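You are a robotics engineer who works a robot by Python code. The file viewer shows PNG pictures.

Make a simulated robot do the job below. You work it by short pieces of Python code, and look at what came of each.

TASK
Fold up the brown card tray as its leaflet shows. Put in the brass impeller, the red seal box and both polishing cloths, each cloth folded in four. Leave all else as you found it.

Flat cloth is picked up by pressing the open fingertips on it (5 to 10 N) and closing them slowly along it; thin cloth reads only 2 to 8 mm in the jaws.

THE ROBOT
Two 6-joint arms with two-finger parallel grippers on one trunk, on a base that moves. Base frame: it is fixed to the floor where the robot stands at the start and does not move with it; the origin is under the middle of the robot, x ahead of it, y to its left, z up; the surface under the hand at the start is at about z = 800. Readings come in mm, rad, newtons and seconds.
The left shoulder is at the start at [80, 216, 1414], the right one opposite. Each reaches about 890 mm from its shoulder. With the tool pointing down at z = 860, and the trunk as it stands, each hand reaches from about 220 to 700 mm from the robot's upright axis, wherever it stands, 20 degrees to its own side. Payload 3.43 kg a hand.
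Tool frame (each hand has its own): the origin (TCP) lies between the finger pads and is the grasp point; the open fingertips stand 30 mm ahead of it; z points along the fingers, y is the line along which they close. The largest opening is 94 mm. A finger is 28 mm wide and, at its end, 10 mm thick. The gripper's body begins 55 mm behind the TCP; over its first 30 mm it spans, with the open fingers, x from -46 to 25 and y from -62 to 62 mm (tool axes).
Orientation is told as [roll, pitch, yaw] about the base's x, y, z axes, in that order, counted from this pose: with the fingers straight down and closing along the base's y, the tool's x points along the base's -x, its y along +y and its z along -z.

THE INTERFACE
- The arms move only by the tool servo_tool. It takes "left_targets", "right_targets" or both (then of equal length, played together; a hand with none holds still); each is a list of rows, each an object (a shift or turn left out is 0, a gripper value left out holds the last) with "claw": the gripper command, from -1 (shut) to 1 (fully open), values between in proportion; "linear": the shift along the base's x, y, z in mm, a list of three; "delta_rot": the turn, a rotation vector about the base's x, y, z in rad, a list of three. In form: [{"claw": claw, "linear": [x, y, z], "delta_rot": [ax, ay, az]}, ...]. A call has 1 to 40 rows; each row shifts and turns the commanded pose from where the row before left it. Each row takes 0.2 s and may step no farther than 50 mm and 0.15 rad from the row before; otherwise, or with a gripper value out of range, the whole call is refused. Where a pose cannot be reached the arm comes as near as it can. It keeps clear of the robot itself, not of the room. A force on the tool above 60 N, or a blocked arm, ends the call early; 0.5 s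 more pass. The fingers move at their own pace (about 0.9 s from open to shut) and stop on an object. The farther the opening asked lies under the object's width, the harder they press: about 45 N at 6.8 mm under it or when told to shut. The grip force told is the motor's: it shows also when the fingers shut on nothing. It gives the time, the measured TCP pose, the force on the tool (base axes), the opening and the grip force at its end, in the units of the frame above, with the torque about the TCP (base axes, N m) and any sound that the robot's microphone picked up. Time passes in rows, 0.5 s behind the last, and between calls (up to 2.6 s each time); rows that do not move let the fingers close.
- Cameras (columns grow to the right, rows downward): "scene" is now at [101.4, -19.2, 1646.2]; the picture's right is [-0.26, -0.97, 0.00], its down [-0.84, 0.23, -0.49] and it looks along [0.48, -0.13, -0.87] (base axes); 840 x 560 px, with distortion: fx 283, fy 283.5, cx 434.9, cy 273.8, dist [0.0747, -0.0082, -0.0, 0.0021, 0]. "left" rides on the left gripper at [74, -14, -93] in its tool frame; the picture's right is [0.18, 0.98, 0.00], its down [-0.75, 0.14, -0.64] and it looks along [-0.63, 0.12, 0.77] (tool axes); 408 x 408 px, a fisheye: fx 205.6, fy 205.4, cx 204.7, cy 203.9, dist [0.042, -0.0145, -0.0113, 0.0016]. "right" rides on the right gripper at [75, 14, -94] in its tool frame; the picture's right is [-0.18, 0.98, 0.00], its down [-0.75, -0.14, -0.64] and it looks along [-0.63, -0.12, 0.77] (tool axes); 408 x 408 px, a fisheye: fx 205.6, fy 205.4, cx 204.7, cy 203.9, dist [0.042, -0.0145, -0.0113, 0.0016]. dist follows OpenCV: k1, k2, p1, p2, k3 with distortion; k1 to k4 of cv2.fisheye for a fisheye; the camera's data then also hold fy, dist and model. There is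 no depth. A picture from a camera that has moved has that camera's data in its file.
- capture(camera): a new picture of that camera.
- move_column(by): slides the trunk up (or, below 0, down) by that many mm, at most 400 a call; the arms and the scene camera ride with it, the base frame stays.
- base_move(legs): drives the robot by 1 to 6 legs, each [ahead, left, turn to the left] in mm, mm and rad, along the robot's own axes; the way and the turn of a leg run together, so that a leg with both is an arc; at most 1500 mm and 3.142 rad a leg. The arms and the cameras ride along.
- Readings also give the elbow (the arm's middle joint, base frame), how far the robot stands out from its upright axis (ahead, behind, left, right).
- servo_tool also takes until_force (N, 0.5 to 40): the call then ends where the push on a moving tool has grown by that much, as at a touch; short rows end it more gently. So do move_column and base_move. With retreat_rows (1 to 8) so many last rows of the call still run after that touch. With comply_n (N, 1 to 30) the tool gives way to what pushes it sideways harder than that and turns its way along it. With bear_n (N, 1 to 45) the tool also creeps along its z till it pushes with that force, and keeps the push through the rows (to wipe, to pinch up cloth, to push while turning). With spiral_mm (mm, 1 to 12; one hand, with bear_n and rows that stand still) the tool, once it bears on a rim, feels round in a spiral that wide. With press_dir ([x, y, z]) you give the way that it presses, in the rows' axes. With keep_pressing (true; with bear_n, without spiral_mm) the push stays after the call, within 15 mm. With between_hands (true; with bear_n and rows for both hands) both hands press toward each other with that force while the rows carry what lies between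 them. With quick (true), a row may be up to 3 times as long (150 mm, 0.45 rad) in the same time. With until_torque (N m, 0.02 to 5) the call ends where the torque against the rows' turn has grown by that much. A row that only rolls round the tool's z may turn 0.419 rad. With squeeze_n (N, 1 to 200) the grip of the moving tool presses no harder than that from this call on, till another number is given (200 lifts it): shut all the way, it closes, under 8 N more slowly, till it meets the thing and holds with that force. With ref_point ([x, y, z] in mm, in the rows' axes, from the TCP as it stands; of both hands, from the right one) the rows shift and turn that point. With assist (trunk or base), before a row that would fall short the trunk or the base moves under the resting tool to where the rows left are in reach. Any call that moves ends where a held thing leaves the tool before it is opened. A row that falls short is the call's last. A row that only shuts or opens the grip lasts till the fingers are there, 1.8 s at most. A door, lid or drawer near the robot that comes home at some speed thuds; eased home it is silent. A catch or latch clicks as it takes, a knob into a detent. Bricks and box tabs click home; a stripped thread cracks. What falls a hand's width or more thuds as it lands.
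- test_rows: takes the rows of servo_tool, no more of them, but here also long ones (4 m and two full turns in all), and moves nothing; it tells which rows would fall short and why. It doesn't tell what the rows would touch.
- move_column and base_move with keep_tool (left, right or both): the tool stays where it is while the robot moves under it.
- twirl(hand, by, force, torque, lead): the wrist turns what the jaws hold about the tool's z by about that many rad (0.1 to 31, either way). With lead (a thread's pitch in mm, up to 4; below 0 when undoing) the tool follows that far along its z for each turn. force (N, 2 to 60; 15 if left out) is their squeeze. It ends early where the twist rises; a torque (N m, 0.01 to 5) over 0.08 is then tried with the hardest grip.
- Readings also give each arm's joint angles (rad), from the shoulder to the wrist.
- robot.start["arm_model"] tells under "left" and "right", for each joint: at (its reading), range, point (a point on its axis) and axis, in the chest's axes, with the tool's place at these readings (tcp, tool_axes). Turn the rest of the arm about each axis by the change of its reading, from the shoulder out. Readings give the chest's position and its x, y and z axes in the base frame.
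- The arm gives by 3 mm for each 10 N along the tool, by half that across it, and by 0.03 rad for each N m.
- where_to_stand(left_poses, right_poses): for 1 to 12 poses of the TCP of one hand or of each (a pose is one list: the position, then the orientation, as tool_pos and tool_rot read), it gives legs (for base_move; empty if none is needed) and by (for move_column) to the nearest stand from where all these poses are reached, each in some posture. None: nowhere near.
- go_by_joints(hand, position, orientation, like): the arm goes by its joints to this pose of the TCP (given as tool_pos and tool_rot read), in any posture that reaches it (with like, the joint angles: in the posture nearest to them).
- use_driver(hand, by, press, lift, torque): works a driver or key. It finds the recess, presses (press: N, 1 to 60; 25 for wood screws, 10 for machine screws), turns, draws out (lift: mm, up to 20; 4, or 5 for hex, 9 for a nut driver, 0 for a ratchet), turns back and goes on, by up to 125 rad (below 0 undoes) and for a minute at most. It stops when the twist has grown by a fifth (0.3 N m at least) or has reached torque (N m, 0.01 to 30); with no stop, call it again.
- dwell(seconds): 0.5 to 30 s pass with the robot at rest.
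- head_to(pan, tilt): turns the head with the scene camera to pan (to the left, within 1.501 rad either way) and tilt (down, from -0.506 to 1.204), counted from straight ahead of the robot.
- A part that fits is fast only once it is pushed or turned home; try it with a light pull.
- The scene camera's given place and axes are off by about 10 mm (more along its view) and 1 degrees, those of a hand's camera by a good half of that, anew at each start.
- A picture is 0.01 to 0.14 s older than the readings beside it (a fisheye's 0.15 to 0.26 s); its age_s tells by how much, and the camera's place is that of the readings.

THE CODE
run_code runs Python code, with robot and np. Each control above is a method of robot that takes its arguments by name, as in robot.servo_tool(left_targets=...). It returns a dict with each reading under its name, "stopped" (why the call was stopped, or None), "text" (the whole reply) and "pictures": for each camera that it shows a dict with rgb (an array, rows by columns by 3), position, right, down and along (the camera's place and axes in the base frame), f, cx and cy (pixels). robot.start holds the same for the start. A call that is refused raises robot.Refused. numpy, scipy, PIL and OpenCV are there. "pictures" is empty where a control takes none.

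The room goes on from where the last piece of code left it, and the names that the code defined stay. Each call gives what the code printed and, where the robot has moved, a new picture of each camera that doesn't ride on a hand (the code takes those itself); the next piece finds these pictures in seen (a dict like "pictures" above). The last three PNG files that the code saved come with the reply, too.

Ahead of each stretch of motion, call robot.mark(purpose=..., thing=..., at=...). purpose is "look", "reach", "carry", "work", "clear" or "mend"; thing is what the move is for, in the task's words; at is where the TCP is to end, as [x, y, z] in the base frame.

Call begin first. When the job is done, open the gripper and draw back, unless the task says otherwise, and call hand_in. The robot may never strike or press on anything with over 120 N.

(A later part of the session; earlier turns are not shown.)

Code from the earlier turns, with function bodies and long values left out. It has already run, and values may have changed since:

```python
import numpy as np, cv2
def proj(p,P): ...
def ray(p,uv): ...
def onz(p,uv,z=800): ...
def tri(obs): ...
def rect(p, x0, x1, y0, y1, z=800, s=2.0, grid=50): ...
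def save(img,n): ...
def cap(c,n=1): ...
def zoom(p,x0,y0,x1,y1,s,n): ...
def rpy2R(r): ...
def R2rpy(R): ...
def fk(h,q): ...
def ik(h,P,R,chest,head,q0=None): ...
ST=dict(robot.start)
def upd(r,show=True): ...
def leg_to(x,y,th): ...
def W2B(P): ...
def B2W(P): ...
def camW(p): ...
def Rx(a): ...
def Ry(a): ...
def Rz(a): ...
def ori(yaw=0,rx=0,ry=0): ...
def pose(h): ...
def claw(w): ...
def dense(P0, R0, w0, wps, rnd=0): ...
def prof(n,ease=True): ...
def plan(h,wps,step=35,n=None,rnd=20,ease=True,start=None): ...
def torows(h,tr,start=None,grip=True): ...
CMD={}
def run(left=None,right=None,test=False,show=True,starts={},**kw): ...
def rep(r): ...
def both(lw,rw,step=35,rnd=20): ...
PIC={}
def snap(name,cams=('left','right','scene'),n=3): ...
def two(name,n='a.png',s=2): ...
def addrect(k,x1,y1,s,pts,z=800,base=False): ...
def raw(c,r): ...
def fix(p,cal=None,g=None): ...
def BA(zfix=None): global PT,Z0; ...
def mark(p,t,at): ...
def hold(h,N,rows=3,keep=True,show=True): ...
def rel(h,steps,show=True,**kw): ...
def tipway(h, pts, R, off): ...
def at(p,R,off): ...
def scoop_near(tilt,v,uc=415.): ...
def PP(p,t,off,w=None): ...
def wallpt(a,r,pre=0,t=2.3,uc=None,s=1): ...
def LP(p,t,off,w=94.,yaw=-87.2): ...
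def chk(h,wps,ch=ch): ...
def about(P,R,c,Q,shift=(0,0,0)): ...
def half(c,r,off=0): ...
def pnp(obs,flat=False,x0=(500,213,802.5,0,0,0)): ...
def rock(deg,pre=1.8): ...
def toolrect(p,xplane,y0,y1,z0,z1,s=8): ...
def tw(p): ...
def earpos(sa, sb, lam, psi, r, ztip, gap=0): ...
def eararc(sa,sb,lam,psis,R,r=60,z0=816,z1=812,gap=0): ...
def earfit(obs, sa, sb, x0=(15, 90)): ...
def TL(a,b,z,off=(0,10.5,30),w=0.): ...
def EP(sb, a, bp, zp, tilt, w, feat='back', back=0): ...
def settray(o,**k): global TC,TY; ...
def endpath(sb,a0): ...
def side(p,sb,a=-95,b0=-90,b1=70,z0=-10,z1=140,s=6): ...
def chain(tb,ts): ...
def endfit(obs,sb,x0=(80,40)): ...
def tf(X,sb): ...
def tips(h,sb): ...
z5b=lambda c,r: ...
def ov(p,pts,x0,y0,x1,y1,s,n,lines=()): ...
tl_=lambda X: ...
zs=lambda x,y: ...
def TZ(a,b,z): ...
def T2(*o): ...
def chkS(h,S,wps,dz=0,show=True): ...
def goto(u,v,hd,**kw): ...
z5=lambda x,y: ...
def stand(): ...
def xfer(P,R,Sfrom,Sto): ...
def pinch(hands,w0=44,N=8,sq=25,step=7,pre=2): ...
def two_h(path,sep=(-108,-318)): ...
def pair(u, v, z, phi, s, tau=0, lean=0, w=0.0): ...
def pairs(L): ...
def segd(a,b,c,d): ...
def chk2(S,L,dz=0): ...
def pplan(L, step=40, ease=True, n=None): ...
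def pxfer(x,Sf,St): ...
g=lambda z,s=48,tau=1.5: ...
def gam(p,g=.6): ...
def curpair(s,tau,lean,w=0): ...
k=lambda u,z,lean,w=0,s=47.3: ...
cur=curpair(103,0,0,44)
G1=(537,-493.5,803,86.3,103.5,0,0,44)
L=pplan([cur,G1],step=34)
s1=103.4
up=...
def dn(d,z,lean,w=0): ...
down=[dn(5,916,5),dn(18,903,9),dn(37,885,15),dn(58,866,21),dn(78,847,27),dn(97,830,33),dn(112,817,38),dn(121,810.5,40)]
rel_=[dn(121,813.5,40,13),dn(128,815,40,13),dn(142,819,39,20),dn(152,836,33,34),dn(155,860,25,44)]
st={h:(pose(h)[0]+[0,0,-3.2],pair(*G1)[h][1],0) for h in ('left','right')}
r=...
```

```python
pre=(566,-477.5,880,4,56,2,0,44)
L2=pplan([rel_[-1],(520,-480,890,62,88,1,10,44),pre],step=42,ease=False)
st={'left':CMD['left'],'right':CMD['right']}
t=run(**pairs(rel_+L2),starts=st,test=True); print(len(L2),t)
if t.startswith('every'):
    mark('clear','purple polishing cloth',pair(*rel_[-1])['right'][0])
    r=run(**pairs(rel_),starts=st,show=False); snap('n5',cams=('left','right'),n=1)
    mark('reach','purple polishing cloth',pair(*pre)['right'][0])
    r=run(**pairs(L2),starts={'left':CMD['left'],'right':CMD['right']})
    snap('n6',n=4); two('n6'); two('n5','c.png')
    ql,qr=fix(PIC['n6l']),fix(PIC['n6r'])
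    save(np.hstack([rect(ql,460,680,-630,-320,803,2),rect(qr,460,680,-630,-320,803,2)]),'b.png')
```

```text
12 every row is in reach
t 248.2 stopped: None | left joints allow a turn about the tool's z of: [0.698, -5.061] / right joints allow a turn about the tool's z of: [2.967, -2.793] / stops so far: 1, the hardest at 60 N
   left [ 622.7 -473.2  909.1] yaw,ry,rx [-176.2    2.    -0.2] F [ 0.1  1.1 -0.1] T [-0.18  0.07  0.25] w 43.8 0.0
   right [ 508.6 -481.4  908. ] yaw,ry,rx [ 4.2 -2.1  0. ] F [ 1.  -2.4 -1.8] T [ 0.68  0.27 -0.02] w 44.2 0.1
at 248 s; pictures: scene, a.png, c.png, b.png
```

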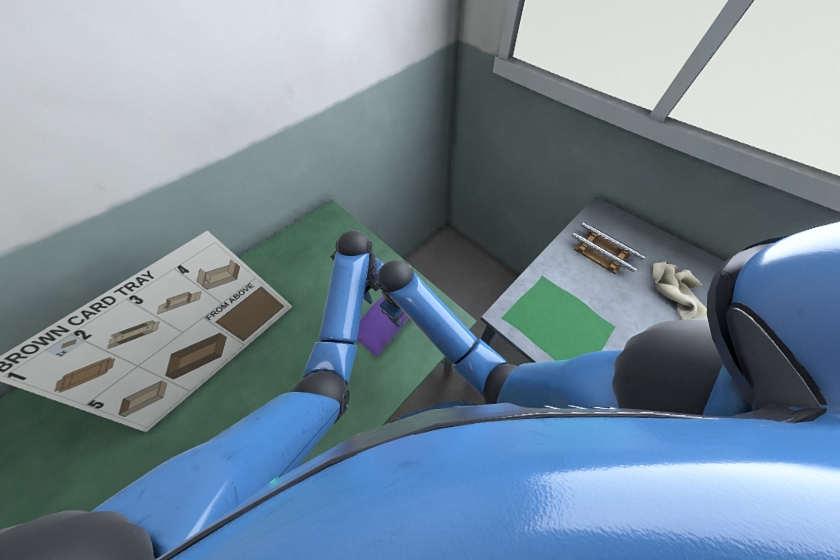

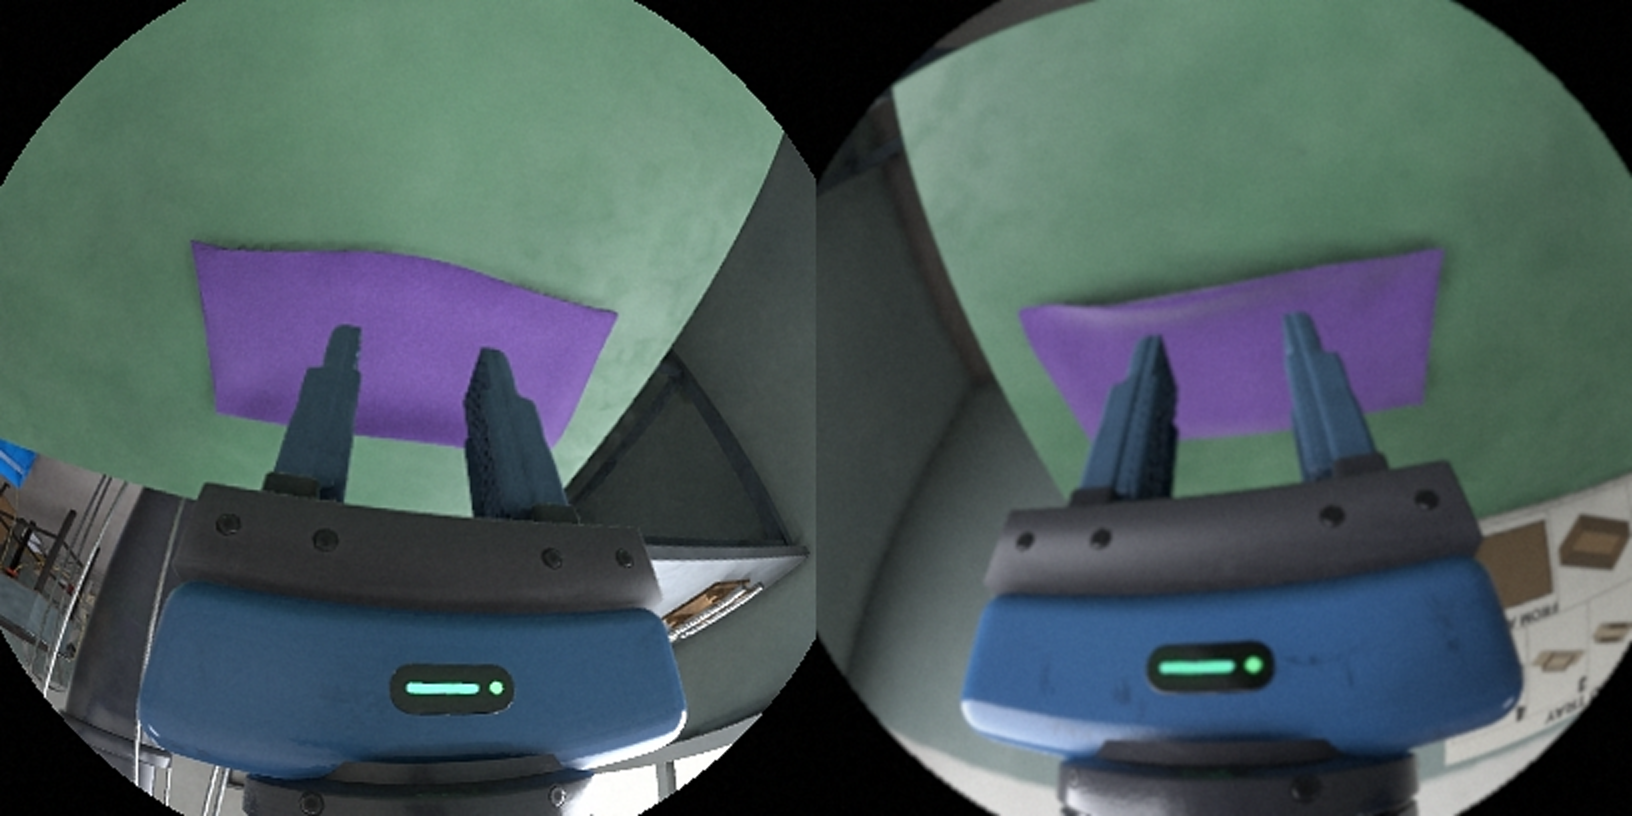

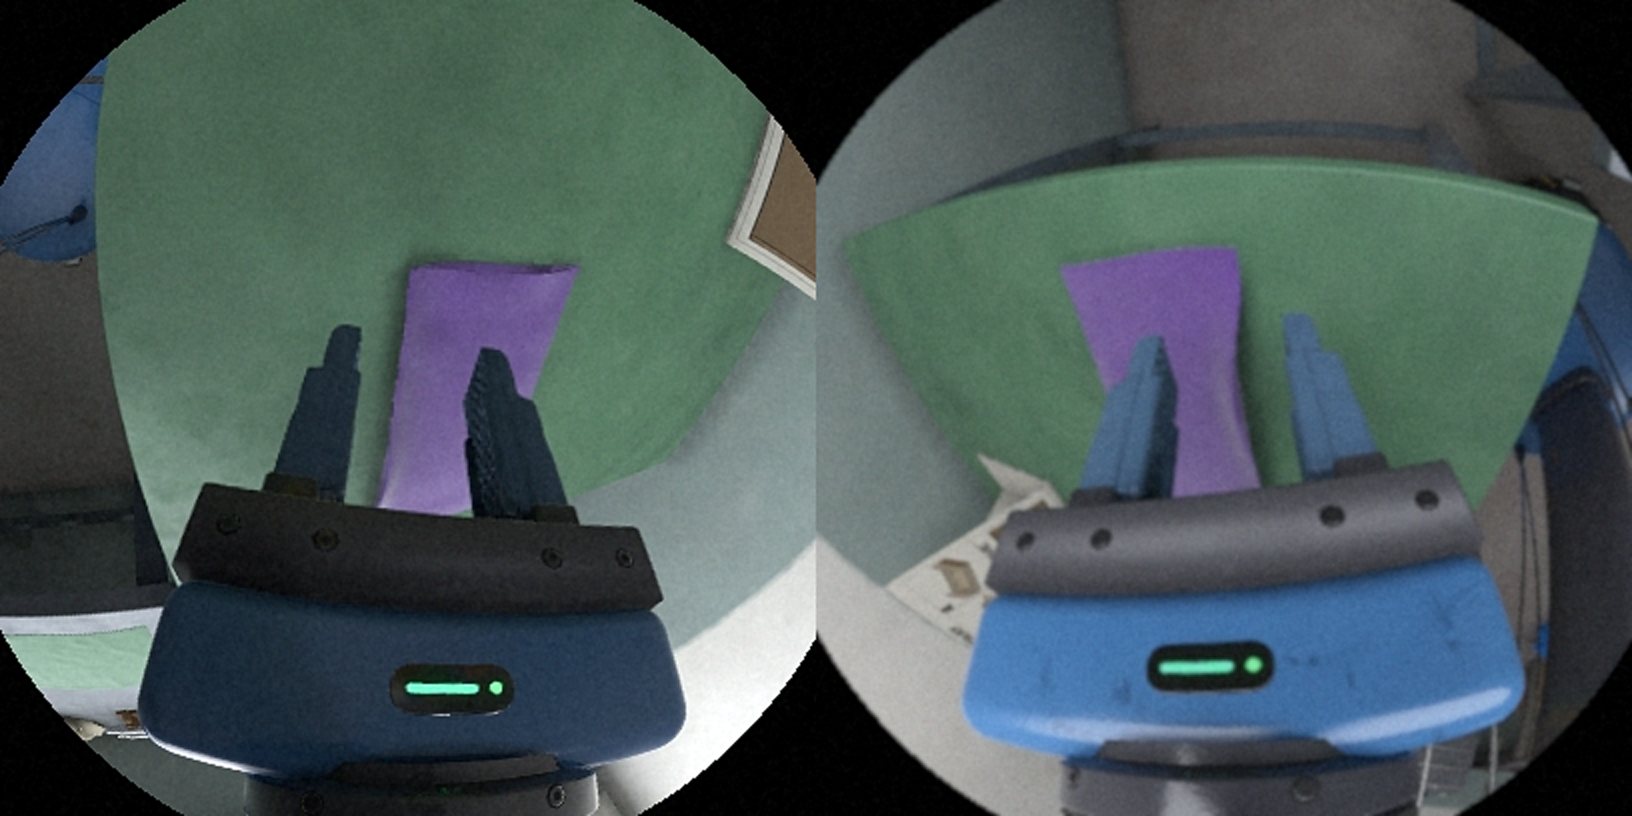

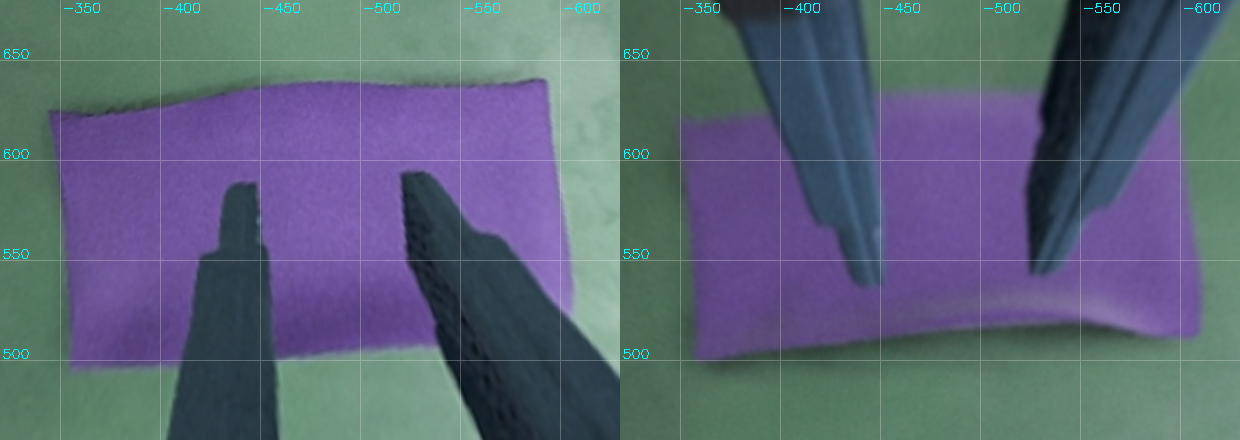

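```python
G2=(566.5,-477,804.5,5.3,47.7,1.6,0,44)
L=pplan([pre,(566.5,-477,835,5.3,48.5,1.7,0,44),G2],step=30); st={'left':CMD['left'],'right':CMD['right']}
t=run(**pairs(L),starts=st,test=True); print(len(L),t)
r=run(**pairs(L),starts=st)
mark('work','purple polishing cloth: pinch up both layers at the middle',pair(*G2)['right'][0])
r=pinch(('left','right'),sq=45,N=7)
snap('n7',n=3); two('n7'); zoom(gam(PIC['n7l'],.5),70,125,335,270,5,'b.png'); zoom(gam(PIC['n7r'],.5),70,125,335,270,5,'c.png')
```

```text
3 every row is in reach
t 249.3 stopped: None | left joints allow a turn about the tool's z of: [0.873, -2.443] / right joints allow a turn about the tool's z of: [2.443, -2.793] / stops so far: 1, the hardest at 60 N
   left [ 614.8 -472.2  833.6] yaw,ry,rx [-174.8    1.6    0.1] F [-2.   0.3  4.1] T [ 0.1  -0.18  0.32] w 43.8 0.0
   right [ 517.7 -481.5  832.8] yaw,ry,rx [ 5.2 -1.8 -0.1] F [-0.4  1.1 -0.1] T [-0.05 -0.24 -0.06] w 44.2 0.3
t 257.9 stopped: None | left_mean force: [-1.7, -0.4, 6.7] / right_mean force: [-1.02, -0.49, 6.78] / left joints allow a turn about the tool's z of: [0.873, -2.443] / right joints allow a turn about the tool's z of: [2.443, -2.793] / stops so far: 1, the hardest at 60 N
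   left [ 614.6 -473.3  833.1] yaw,ry,rx [-174.8    1.4   -0.1] F [-1.4 -1.5  6.4] T [-0.22 -0.26  0.41] w 2.4 41.1
   right [ 518.3 -481.7  832.2] yaw,ry,rx [ 5.2 -2.   0.2] F [-1.  -1.3  6.8] T [ 0.63 -0.17  0.  ] w 6.7 7.5
at 258 s; pictures: scene, a.png, b.png, c.png
```

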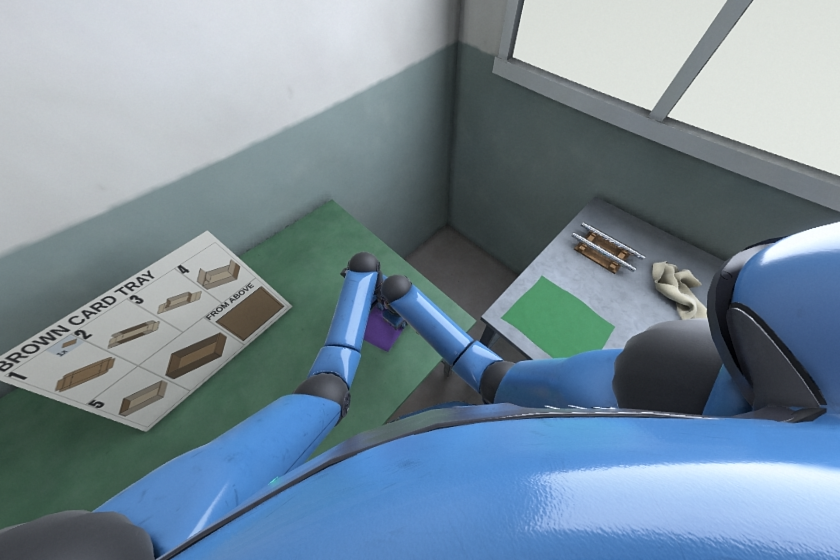

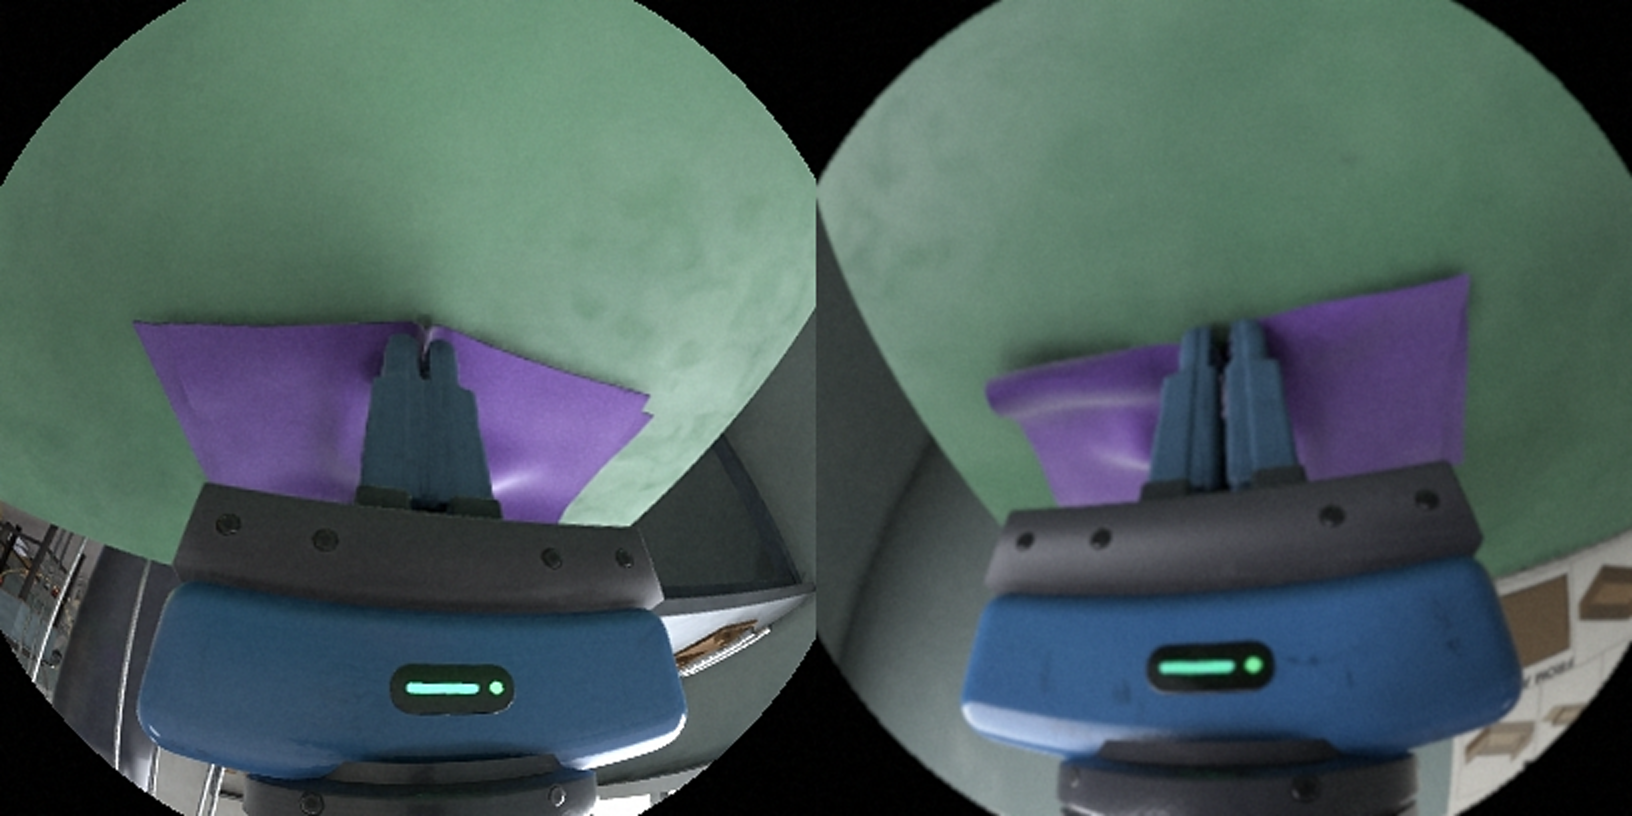

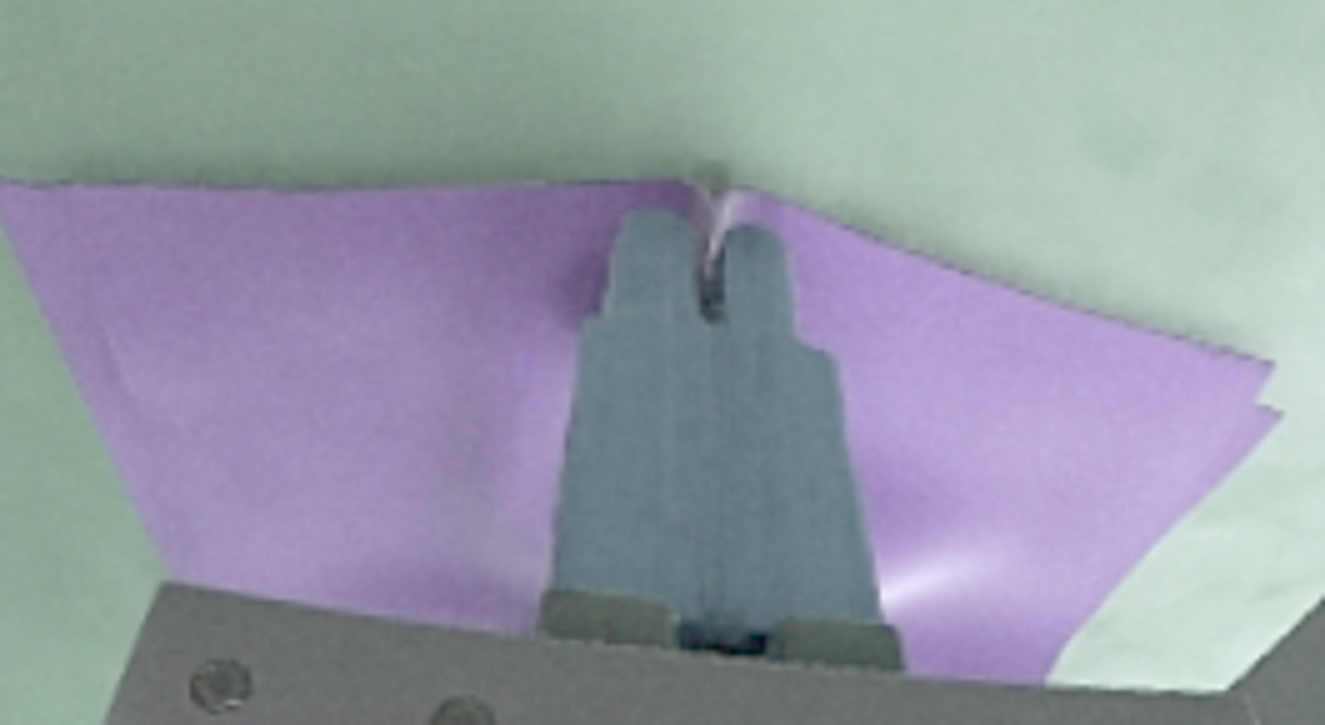

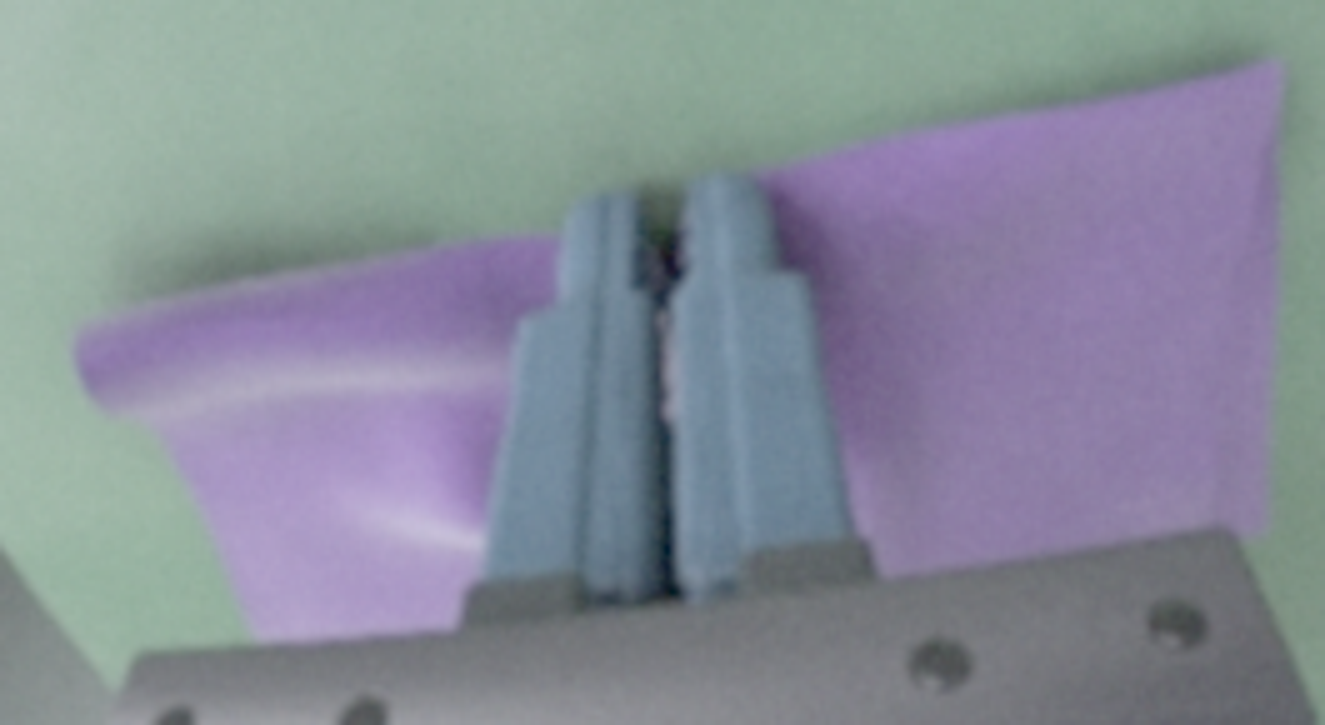

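```python
import inspect
print(pose('left'),pose('right'),stand(),G2)
print({k_:v for k_,v in ST.items() if k_ not in('pictures','text','arm_model')} if isinstance(ST,dict) else ST)
```

```text
(array([ 614.59, -473.3 ,  833.1 ]), array([[ 1.  ,  0.09, -0.02],
       [ 0.09, -1.  , -0.  ],
       [-0.02,  0.  , -1.  ]])) (array([ 518.32, -481.71,  832.2 ]), array([[-1.  , -0.09,  0.03],
       [-0.09,  1.  ,  0.  ],
       [-0.03, -0.  , -1.  ]])) [ 148.4  -249.73  -31.4 ] (566.5, -477, 804.5, 5.3, 47.7, 1.6, 0, 44)
{'stopped': None, 'time': 257.9, 'left_tool_pos': [404.5, -661.9, 833.1], 'left_tool_rot': [0.0, -0.024, 2.866], 'left_wrist_force': [-1.8, -0.9, 6.4], 'left_torque': [-0.3, -0.16, 0.41], 'left_width': 2.4, 'left_finger_force': 41.1, 'left_joint angles': [-0.358, 0.325, 0.0, 1.222, 0.021, -1.56, -2.145], 'left_elbow': [317.0, -361.0, 1083.0], 'right_tool_pos': [311.6, -635.3, 832.2], 'right_tool_rot': [0.0, -0.035, -0.276], 'right_wrist_force': [-1.4, -0.9, 6.8], 'right_torque': [0.53, -0.38, 0.0], 'right_width': 6.7, 'right_finger_force': 7.5, 'right_joint angles': [-0.525, 0.136, 0.0, 1.478, 0.005, -1.58, -0.115], 'right_elbow': [11.0, -513.0, 1060.0], 'trunk travel left (down, up)': [-746.0, 94.0], 'robot x, y, heading': [49.2, -286.3, -0.914], 'stands out': [590.0, 400.0, 340.0, 320.0], 'chest position': [52.5, -284.4, 1414.1], 'chest axes': [[0.6096, -0.7927, 0.0009], [0.7927, 0.6096, 0.0003], [-0.0008, 0.0006, 1.0]], 'head pan, tilt': [-0.264, 1.054], "left joints allow a turn about the tool's z of": [0.873, -2.443], "right joints allow a turn about the tool's z of": [2.443, -2.793], 'left_mean force': [-1.7, -0.4, 6.7], 'left_still pressing with': 28, 'right_mean force': [-1.02, -0.49, 6.78], 'right_still pressing with': 28, 'stopped in row 2 (left hand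)': "the force on the tool changed by as much as was asked; the commanded pose now lies on the row's line, as far along as the tool got", 'stops so far': '1, the hardest at 60 N', 'stopped in row 12 (right hand)': 'the force on the tool passed its limit at 60 N (the readings are from after the stop); the commanded pose is now the measured one', 'stopped in row 3 (left hand)': "the force on the tool changed by as much as was asked; the commanded pose now lies on the row's line, as far along as the tool got", 'heard': 'click, click', 'stopped in row 4 (right hand)': "the force on the tool changed by as much as was asked; the commanded pose now lies on the row's line, as far along as the tool got"}
at 258 s; pictures: none, as the robot has not moved
```

```python
snap('o1')
save(cv2.resize(np.hstack([gam(PIC['o1l'],0.6)['rgb'] if isinstance(gam(PIC['o1l'],0.6),dict) else gam(PIC['o1l'],0.6), gam(PIC['o1r'],0.6)['rgb'] if isinstance(gam(PIC['o1r'],0.6),dict) else gam(PIC['o1r'],0.6)]),None,fx=2.2,fy=2.2,interpolation=cv2.INTER_CUBIC),'a.png')
save(cv2.resize(PIC['o1s']['rgb'],None,fx=1.6,fy=1.6,interpolation=cv2.INTER_CUBIC),'b.png')
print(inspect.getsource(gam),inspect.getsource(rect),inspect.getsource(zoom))
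```

```text
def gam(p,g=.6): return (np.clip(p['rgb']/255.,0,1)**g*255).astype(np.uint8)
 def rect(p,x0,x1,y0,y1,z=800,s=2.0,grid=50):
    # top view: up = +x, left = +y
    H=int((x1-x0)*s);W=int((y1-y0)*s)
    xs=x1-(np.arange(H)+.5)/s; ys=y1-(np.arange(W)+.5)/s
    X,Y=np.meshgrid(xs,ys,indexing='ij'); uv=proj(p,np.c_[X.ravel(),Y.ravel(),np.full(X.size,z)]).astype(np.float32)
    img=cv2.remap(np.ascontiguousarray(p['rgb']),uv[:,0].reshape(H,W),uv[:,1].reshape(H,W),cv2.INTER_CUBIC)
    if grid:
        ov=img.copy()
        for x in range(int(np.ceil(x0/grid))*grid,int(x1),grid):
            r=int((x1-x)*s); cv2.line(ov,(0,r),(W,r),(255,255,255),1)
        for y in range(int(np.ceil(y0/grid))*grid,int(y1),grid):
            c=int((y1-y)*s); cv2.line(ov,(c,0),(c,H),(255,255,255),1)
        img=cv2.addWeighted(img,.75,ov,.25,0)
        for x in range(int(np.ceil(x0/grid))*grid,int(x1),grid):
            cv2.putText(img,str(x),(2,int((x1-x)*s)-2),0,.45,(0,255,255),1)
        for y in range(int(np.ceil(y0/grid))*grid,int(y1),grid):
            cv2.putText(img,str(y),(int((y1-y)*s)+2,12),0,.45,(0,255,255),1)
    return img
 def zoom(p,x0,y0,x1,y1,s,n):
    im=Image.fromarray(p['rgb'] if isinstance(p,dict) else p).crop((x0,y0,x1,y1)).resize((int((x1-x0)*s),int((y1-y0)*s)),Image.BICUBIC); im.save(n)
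at 258 s; pictures: a.png, b.png
```

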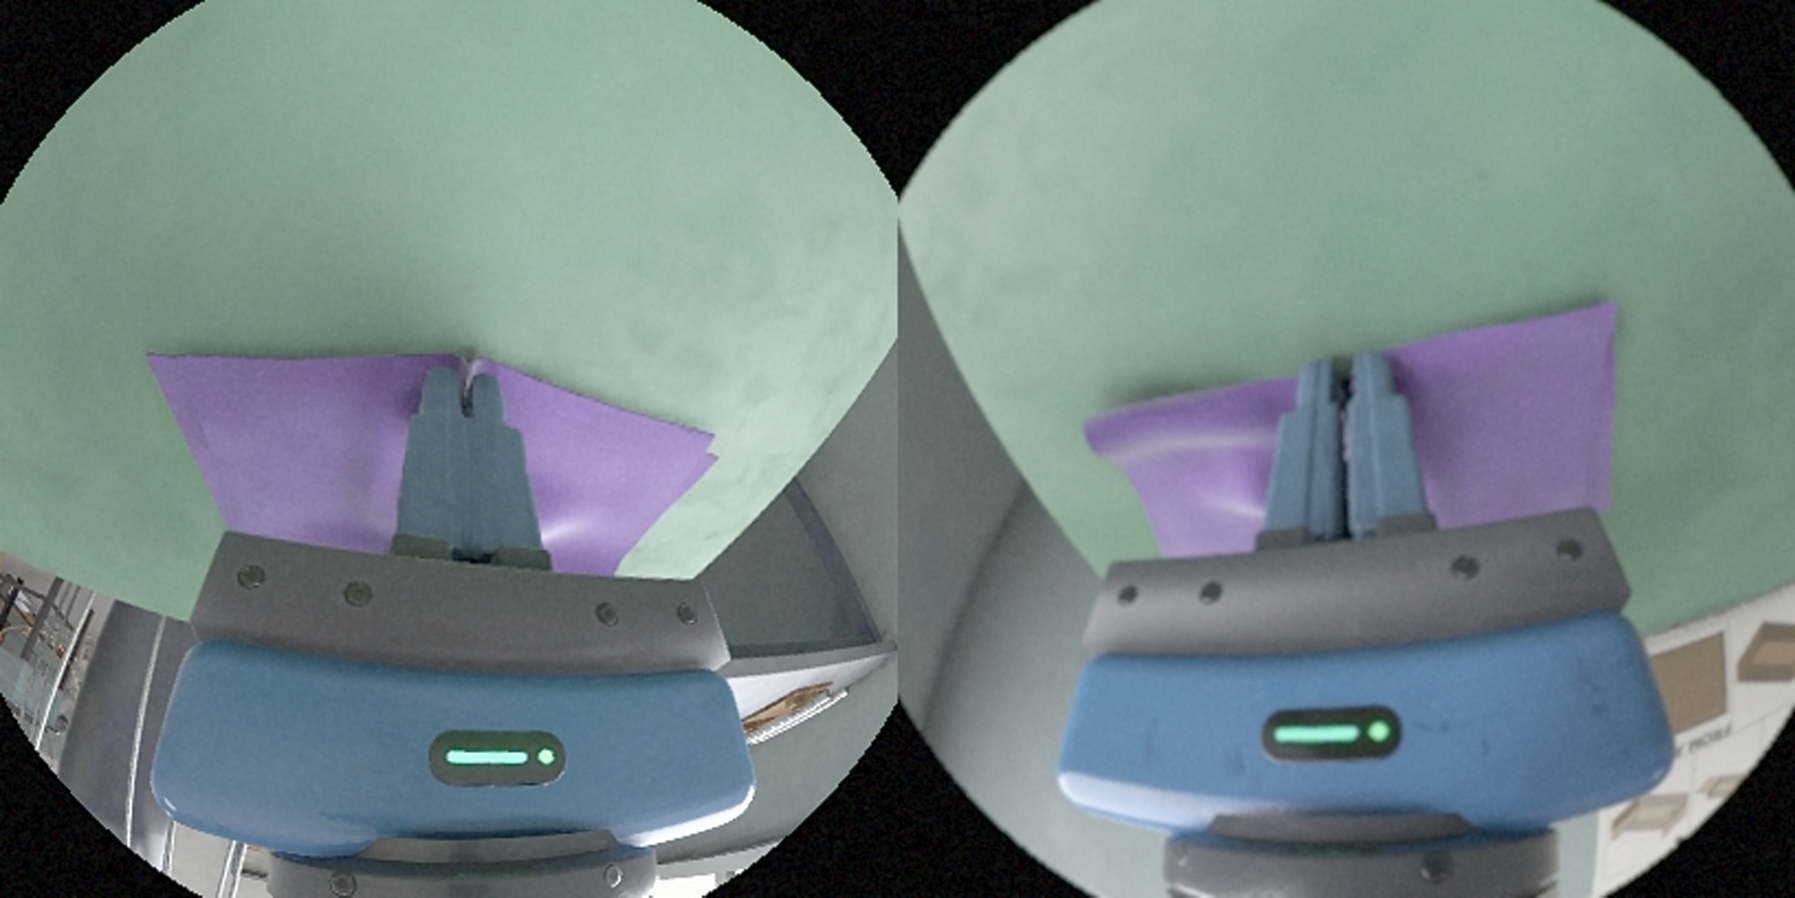

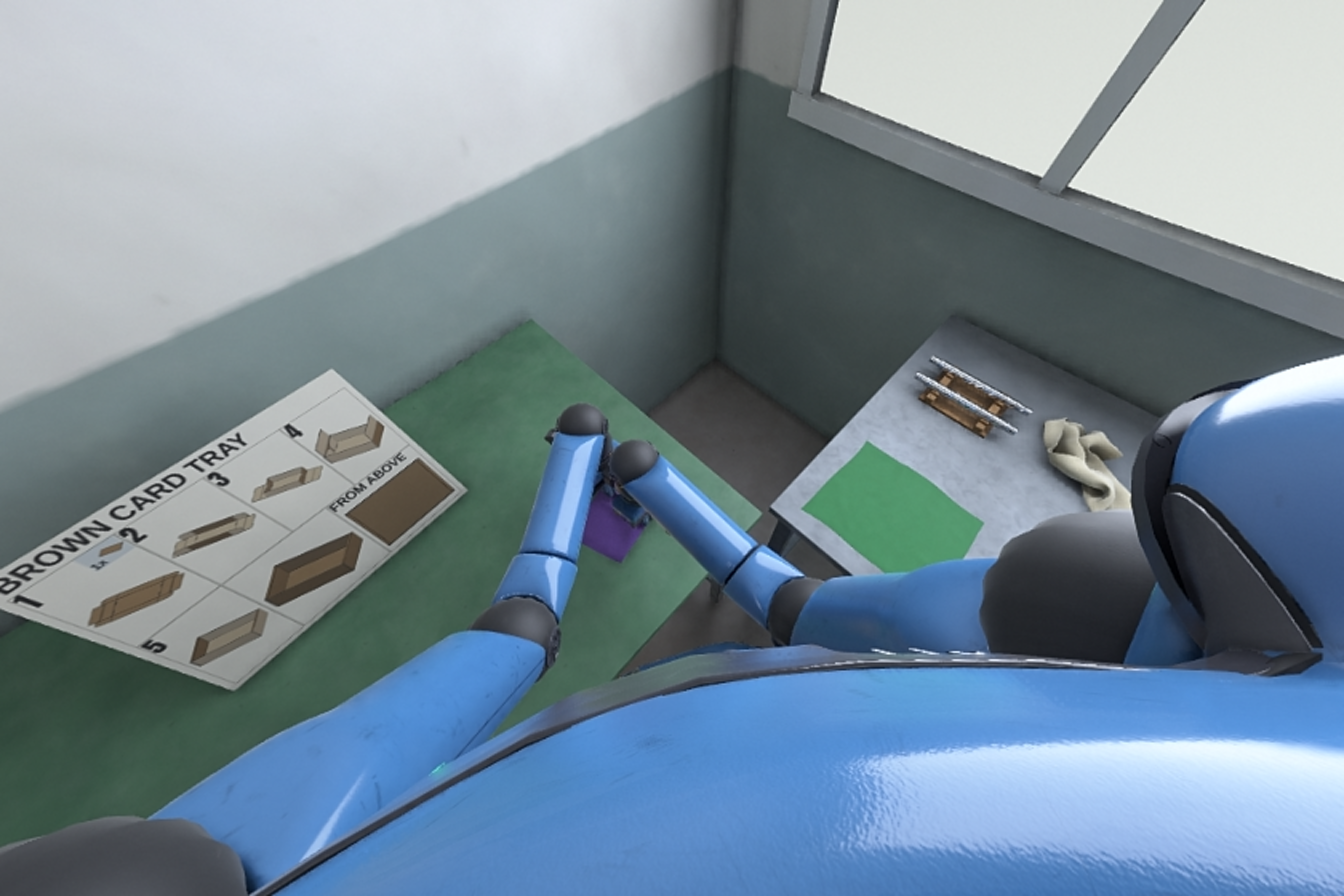

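```python
r=robot.dwell(seconds=0.5); upd(r,False); rep(r)
snap('o2',('left','right'))
def big(p,x0,y0,x1,y1,s): return cv2.resize(gam(p,.6)[y0:y1,x0:x1],None,fx=s,fy=s,interpolation=cv2.INTER_CUBIC)
save(big(PIC['o2l'],50,130,350,280,5),'a.png'); save(big(PIC['o2r'],60,115,360,265,5),'b.png')
```

```text
t 258.4 stopped: None | left_mean force: [-1.81, -0.87, 6.42] / right_mean force: [-1.34, -0.86, 6.8] / stops so far: 1, the hardest at 60 N
   left [ 614.6 -473.3  833.1] yaw,ry,rx [-174.8    1.4   -0.1] F [-1.4 -1.4  6.5] T [-0.21 -0.24  0.4 ] w 2.4 41.9
   right [ 518.3 -481.7  832.2] yaw,ry,rx [ 5.2 -2.   0.2] F [-0.9 -1.2  6.8] T [ 0.6  -0.17 -0.02] w 6.7 7.8
at 258 s; pictures: scene, a.png, b.png
```

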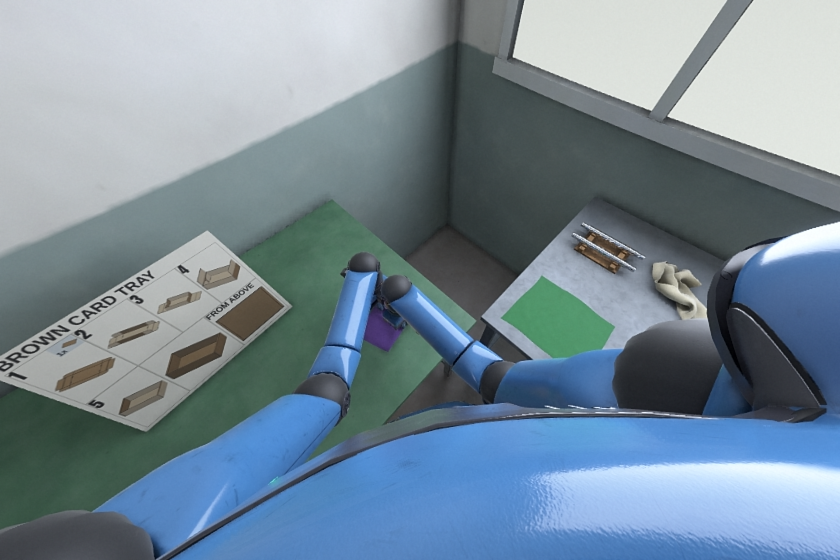

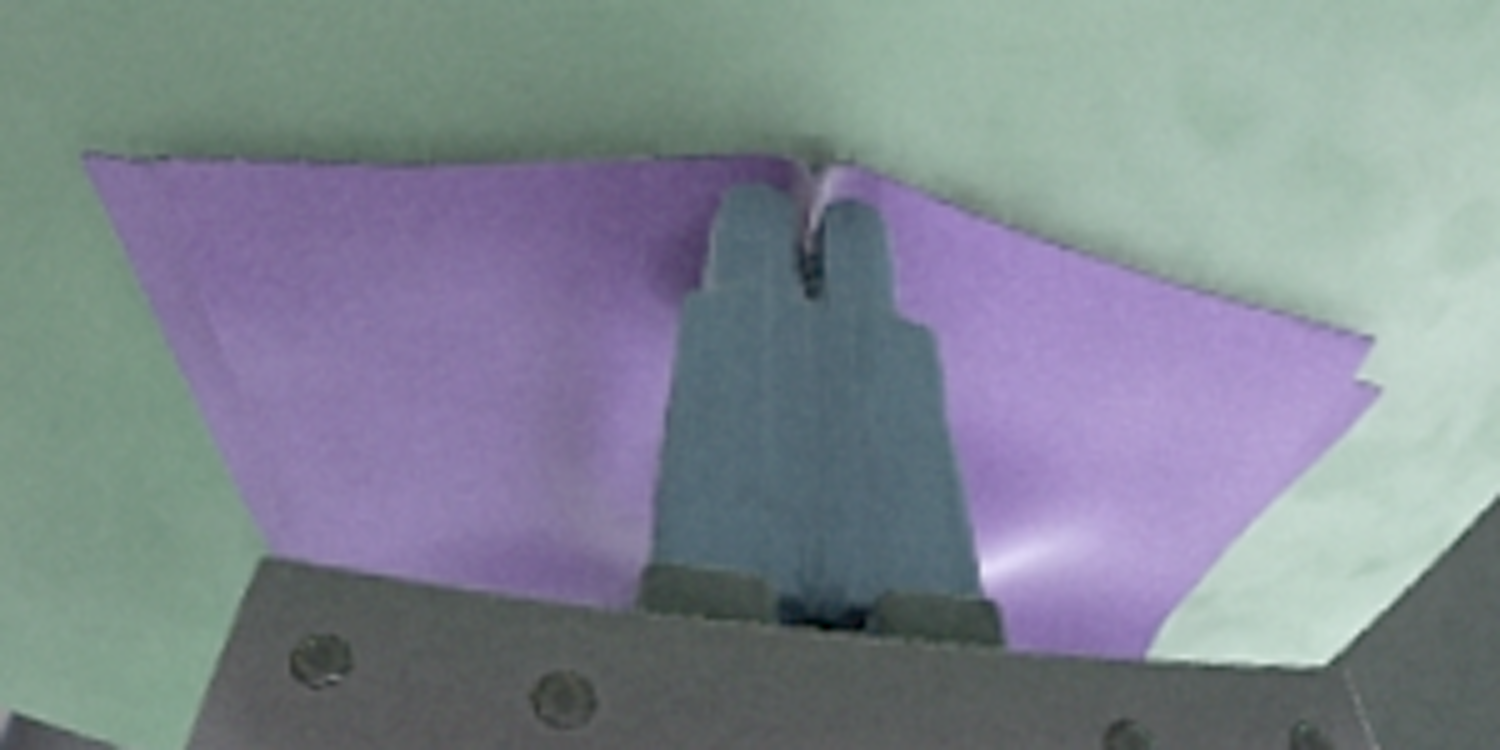

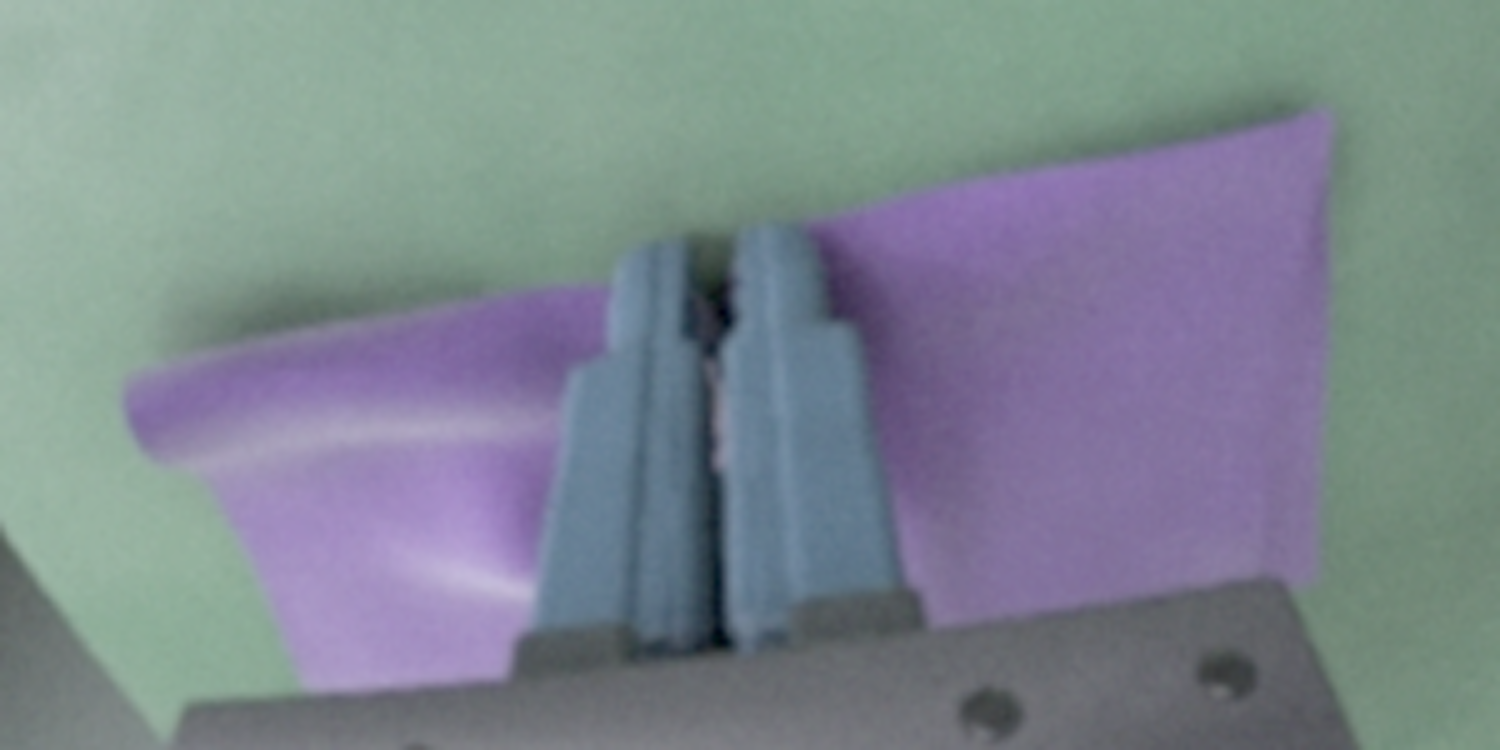

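```python
st={h:(pose(h)[0]+[0,0,-3],pair(*G2)[h][1],0) for h in ('left','right')}
c0=curpair(47.7,1.6,0)
L=[(c0[0],c0[1],z,5.3,47.7,1.6,0,0) for z in (800.5,800.5,801,806,816,827,834,836)]
mark('work','purple polishing cloth: lift by its middle for the second fold',[c0[0],c0[1],866])
r=run(**pairs(L),starts=st,squeeze_n=200)
snap('o3',('left','right'))
save(big(PIC['o3l'],50,130,350,280,5),'a.png'); save(big(PIC['o3r'],60,115,360,265,5),'b.png')
```

```text
tips [ 566.6 -477.5  802.7] s 47.4 dz 0.9
t 260.5 stopped: None | left joints allow a turn about the tool's z of: [0.873, -2.443] / right joints allow a turn about the tool's z of: [2.443, -2.793] / stops so far: 1, the hardest at 60 N
   left [ 615.  -472.2  865.1] yaw,ry,rx [-174.8    1.6    0.1] F [-0.2  0.2 -0.7] T [-0.15 -0.23  0.13] w 2.4 41.2
   right [ 517.6 -482.2  865.3] yaw,ry,rx [ 5.3 -1.9  0.3] F [-0.5 -0.5 -1.8] T [ 0.28 -0.07  0.04] w 3.3 45.2
at 260 s; pictures: scene, a.png, b.png
```

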